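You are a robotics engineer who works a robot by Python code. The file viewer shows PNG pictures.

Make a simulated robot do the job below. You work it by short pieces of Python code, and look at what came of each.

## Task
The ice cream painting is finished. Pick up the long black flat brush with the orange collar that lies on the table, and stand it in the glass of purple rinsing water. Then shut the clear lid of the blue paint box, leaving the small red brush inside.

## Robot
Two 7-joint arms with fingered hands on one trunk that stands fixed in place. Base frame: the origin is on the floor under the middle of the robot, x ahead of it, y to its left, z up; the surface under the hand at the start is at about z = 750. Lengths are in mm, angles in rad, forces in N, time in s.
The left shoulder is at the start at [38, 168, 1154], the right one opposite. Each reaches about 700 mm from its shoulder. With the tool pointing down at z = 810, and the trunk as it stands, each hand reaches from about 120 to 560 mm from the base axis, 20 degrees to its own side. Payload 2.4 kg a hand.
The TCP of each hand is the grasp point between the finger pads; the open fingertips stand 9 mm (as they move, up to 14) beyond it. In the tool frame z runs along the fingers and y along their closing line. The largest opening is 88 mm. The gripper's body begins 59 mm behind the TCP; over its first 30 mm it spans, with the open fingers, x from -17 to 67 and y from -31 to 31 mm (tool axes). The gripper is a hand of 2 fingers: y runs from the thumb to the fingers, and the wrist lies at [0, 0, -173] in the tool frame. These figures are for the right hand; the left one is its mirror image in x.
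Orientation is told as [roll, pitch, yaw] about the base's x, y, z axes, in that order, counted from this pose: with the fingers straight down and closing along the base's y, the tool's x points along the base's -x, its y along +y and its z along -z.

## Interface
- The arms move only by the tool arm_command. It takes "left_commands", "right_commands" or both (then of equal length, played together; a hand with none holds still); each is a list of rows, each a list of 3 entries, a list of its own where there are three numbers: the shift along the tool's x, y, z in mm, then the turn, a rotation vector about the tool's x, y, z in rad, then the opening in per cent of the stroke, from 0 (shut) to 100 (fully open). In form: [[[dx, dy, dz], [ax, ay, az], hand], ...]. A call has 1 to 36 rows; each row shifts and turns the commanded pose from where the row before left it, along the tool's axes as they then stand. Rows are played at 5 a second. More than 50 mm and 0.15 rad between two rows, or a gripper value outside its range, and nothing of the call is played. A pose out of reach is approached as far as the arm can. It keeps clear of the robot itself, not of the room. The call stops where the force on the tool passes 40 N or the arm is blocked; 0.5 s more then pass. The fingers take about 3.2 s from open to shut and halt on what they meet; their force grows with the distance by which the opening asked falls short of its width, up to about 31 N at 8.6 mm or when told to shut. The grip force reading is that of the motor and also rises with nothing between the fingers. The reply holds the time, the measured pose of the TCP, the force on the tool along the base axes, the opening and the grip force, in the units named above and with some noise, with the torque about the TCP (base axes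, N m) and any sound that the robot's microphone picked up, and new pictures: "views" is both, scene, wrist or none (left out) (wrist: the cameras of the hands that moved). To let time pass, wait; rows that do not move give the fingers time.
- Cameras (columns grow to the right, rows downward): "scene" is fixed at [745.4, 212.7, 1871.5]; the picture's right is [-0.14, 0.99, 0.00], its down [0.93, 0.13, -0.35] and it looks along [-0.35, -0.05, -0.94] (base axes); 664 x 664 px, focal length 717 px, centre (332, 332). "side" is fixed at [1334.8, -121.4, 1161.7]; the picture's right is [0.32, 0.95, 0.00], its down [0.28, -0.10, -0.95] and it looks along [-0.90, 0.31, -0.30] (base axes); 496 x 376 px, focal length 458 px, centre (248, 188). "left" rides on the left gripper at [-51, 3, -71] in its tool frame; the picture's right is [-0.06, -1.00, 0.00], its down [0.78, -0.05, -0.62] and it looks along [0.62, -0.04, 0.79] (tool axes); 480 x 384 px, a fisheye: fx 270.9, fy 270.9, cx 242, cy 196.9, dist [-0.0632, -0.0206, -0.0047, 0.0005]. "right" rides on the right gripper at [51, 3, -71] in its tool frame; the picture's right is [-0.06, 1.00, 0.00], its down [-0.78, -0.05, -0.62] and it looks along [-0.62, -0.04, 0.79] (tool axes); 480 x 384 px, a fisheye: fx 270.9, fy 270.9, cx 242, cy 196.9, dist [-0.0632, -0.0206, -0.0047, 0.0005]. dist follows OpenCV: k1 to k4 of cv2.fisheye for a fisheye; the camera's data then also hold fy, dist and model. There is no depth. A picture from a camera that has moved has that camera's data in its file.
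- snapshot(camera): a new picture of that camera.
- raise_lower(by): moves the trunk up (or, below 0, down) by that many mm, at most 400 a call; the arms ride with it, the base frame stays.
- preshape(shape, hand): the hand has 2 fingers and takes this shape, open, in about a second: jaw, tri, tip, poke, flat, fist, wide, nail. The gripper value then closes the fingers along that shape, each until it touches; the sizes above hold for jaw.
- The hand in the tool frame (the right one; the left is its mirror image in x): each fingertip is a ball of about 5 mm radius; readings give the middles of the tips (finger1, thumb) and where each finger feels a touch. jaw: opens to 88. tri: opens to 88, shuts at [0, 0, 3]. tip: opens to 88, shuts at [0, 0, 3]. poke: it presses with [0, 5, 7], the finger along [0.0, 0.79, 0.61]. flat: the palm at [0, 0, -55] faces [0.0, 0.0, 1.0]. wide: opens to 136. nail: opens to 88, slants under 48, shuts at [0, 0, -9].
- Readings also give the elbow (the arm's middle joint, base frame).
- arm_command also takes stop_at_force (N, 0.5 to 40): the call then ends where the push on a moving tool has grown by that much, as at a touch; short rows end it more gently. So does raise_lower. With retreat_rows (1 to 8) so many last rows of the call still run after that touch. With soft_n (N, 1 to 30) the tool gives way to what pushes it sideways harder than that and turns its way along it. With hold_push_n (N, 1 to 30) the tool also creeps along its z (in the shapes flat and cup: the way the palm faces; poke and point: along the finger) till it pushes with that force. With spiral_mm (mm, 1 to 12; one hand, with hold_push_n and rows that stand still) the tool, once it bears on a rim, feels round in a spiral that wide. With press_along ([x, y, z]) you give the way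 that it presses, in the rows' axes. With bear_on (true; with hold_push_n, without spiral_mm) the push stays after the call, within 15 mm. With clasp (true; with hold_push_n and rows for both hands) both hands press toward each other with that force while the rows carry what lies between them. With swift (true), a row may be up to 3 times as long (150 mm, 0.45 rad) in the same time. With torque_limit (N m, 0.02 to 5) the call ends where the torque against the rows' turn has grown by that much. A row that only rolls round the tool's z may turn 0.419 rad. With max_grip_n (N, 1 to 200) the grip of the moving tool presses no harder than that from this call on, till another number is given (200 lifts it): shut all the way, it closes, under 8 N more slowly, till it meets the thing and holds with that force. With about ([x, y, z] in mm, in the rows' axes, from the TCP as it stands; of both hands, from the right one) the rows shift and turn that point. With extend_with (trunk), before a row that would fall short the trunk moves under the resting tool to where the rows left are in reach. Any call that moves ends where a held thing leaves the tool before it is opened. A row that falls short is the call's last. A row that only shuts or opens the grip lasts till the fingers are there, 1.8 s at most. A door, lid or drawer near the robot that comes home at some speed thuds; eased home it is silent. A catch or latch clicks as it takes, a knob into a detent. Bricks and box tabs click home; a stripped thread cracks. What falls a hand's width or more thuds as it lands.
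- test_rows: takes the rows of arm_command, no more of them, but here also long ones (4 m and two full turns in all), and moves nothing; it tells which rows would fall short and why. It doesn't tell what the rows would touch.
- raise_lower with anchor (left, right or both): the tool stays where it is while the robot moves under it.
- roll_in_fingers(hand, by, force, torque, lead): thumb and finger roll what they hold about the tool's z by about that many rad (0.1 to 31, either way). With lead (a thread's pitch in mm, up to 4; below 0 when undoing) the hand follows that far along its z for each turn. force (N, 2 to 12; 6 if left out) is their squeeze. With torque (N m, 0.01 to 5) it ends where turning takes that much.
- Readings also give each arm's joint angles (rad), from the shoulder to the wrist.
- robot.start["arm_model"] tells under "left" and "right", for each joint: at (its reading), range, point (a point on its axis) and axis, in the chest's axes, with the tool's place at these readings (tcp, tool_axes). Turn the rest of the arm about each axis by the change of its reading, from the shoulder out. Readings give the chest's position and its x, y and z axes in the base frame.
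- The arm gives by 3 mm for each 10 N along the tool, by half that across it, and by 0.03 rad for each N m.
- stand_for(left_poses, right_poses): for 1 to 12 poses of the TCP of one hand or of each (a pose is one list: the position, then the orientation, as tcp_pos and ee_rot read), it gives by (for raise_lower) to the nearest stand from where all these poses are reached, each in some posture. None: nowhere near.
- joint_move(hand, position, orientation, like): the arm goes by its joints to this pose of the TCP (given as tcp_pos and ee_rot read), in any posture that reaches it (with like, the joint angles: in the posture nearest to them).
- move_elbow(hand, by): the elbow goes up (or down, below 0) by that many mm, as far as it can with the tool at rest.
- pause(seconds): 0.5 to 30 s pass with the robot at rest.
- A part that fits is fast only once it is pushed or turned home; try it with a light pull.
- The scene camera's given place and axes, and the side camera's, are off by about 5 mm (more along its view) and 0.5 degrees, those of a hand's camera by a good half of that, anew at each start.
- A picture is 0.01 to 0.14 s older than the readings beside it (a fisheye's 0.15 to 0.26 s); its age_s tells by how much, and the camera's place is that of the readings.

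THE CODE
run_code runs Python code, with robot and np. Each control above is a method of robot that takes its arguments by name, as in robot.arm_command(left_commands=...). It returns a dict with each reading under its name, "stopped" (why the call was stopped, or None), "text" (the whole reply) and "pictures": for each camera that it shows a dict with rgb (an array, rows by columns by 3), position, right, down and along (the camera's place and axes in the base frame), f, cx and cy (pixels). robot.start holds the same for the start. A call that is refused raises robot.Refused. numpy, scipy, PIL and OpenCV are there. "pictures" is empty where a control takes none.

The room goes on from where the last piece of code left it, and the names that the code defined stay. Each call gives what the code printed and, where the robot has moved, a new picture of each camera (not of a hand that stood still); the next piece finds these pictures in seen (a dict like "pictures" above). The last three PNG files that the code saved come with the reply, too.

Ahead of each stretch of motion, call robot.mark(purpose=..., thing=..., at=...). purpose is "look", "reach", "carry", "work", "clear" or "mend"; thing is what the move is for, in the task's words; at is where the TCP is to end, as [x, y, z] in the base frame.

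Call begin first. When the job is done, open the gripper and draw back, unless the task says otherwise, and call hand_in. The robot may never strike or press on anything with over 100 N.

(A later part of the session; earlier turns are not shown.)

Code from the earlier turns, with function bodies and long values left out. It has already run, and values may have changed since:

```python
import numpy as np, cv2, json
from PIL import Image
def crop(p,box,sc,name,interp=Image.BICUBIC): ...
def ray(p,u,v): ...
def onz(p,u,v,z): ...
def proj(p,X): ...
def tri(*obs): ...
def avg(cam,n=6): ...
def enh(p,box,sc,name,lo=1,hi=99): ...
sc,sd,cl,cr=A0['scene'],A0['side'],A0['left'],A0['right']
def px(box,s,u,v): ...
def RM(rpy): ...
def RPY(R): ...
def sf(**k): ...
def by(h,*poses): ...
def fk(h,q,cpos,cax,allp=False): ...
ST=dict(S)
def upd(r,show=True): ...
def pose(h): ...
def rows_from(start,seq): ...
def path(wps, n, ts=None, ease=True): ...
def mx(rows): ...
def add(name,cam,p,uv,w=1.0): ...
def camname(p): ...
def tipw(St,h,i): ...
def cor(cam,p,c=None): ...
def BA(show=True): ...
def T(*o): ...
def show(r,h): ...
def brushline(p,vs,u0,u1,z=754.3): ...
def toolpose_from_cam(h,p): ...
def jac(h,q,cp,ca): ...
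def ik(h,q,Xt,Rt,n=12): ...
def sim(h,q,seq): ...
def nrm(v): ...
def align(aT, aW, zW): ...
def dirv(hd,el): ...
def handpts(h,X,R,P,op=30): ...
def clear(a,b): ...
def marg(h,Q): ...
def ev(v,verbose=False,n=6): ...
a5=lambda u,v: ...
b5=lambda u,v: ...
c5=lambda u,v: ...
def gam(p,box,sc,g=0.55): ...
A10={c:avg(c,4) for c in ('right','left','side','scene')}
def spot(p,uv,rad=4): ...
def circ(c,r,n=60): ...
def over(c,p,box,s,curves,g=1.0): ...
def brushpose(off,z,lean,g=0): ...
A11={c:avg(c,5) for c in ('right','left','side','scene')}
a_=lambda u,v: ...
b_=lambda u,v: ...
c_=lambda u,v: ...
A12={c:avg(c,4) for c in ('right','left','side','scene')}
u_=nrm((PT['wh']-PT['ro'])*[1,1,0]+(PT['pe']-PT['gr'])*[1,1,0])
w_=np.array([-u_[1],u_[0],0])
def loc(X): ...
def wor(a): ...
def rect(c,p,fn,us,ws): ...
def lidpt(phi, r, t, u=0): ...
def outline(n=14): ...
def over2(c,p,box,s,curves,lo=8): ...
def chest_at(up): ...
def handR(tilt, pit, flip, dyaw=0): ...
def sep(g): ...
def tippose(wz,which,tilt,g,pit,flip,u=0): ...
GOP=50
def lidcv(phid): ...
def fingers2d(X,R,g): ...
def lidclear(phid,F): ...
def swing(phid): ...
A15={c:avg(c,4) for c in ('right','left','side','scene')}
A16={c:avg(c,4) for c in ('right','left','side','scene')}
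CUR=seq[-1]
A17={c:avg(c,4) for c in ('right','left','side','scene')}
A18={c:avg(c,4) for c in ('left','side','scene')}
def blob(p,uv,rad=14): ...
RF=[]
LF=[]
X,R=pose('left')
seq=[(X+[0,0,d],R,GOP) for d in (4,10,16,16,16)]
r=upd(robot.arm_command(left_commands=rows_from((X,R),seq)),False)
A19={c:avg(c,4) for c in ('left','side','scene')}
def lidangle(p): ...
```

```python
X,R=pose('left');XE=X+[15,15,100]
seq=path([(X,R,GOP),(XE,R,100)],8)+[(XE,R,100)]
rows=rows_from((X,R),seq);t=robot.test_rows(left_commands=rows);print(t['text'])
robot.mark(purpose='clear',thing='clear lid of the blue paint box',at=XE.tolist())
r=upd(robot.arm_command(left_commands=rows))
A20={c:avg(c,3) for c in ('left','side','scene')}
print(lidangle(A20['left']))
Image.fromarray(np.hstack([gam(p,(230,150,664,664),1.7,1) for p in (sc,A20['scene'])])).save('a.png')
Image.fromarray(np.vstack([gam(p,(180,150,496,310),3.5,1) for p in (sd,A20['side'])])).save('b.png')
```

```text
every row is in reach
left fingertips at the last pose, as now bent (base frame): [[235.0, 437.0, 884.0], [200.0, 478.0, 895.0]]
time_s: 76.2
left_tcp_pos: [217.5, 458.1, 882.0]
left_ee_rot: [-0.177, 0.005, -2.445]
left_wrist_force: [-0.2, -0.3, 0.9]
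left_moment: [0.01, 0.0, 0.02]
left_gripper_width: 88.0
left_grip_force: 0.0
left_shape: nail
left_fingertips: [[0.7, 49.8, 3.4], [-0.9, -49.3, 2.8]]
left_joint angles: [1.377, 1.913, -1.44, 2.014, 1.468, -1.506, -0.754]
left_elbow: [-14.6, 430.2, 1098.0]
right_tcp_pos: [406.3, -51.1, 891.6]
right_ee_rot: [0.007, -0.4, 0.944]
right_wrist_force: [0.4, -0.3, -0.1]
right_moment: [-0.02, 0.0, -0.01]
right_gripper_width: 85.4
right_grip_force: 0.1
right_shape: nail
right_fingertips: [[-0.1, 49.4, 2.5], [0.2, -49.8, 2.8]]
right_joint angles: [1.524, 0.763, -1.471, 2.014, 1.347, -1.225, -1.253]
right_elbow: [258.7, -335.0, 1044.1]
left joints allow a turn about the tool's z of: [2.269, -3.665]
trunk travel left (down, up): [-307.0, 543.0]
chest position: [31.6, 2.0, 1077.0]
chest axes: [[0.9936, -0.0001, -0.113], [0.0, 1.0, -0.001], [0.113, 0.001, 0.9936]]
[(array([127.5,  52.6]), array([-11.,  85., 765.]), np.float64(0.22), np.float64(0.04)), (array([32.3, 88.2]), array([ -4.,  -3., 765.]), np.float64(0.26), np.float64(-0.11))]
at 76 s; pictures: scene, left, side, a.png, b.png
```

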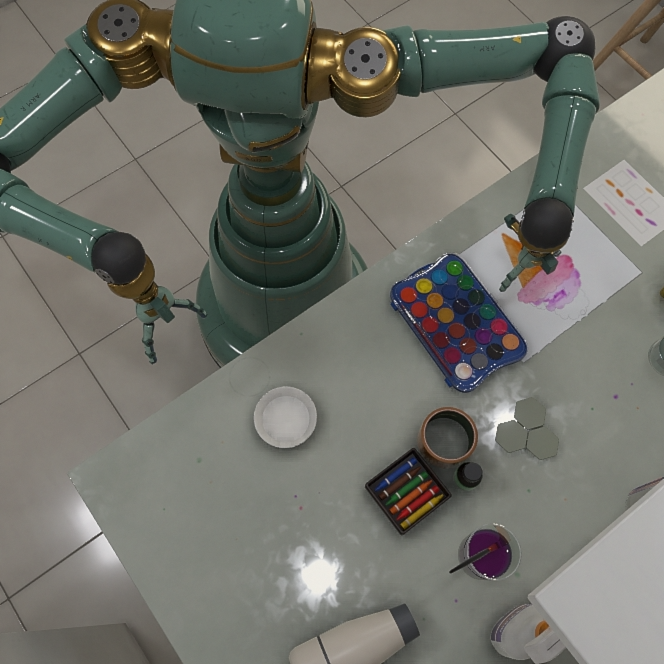

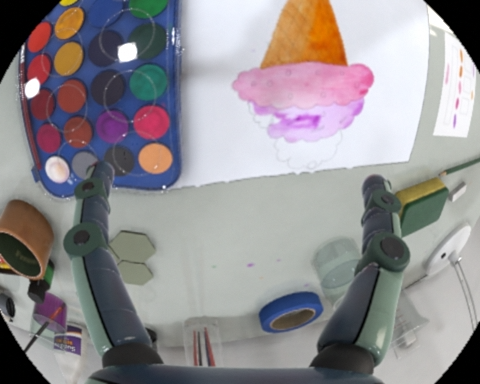

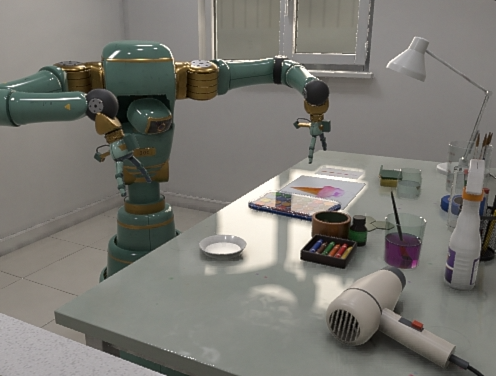

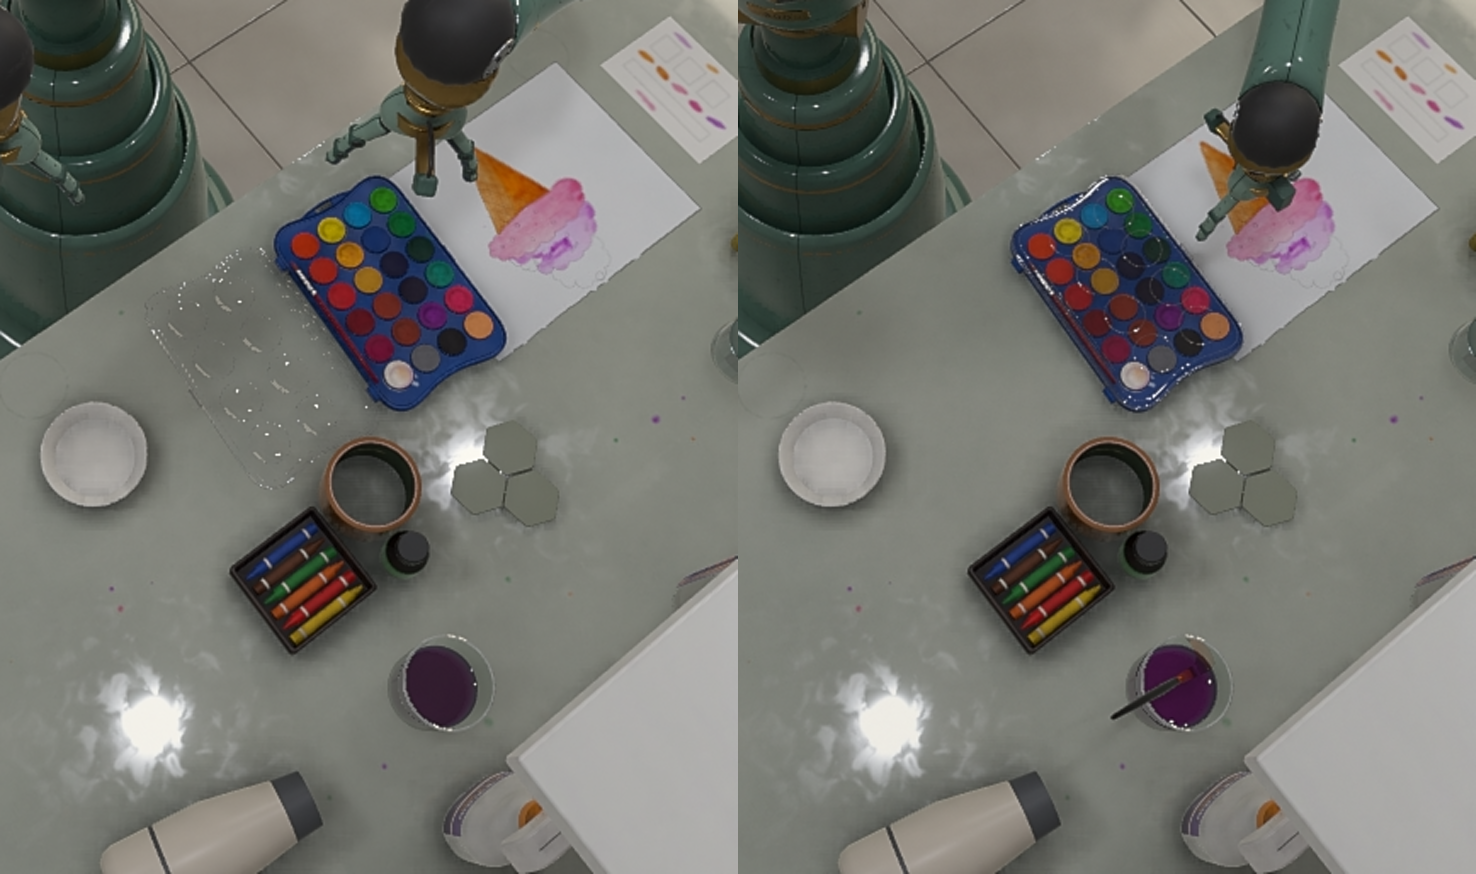

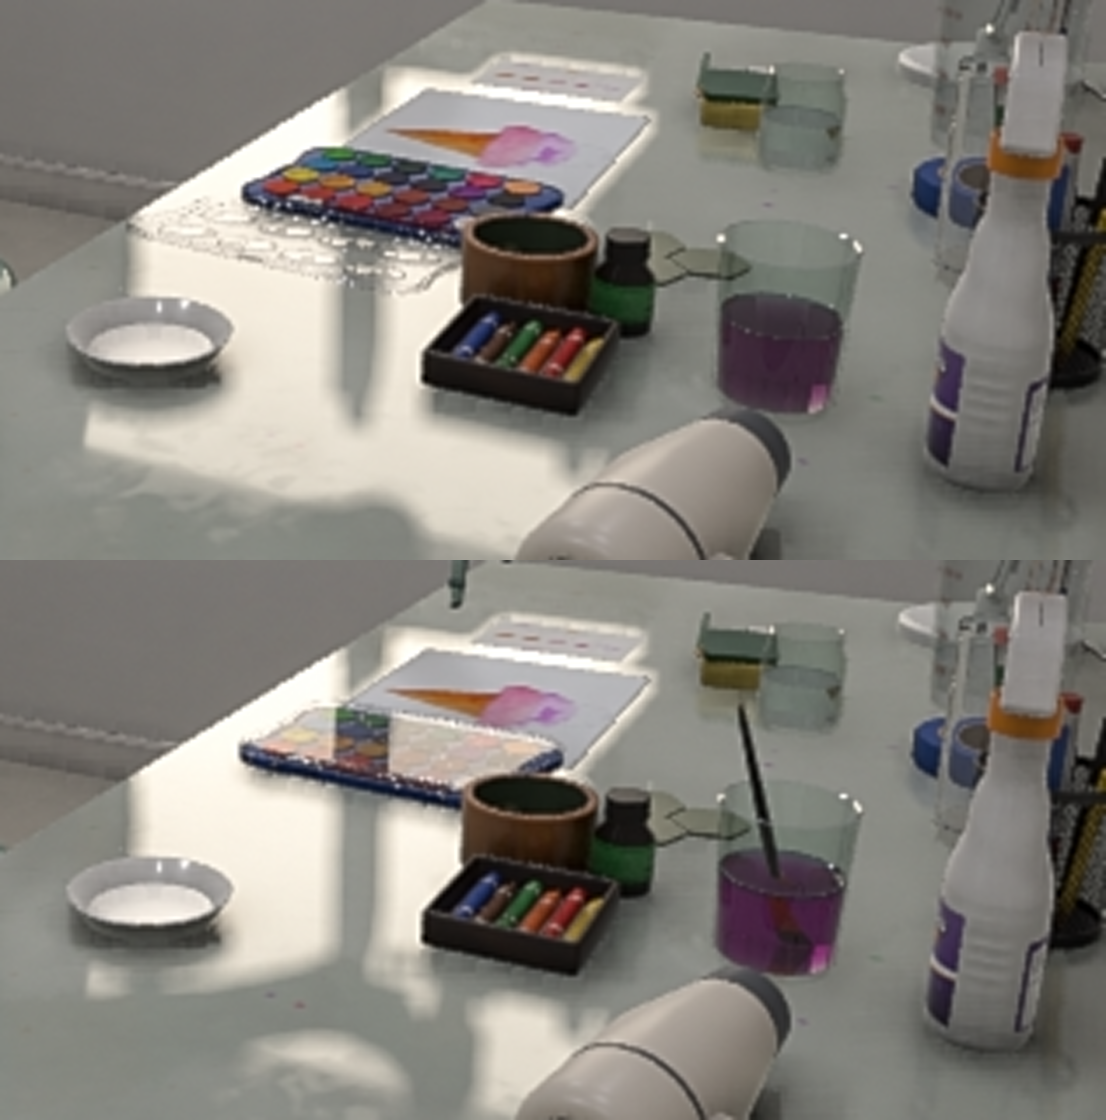

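Request:
hand_in()

```text
Handed in.
```

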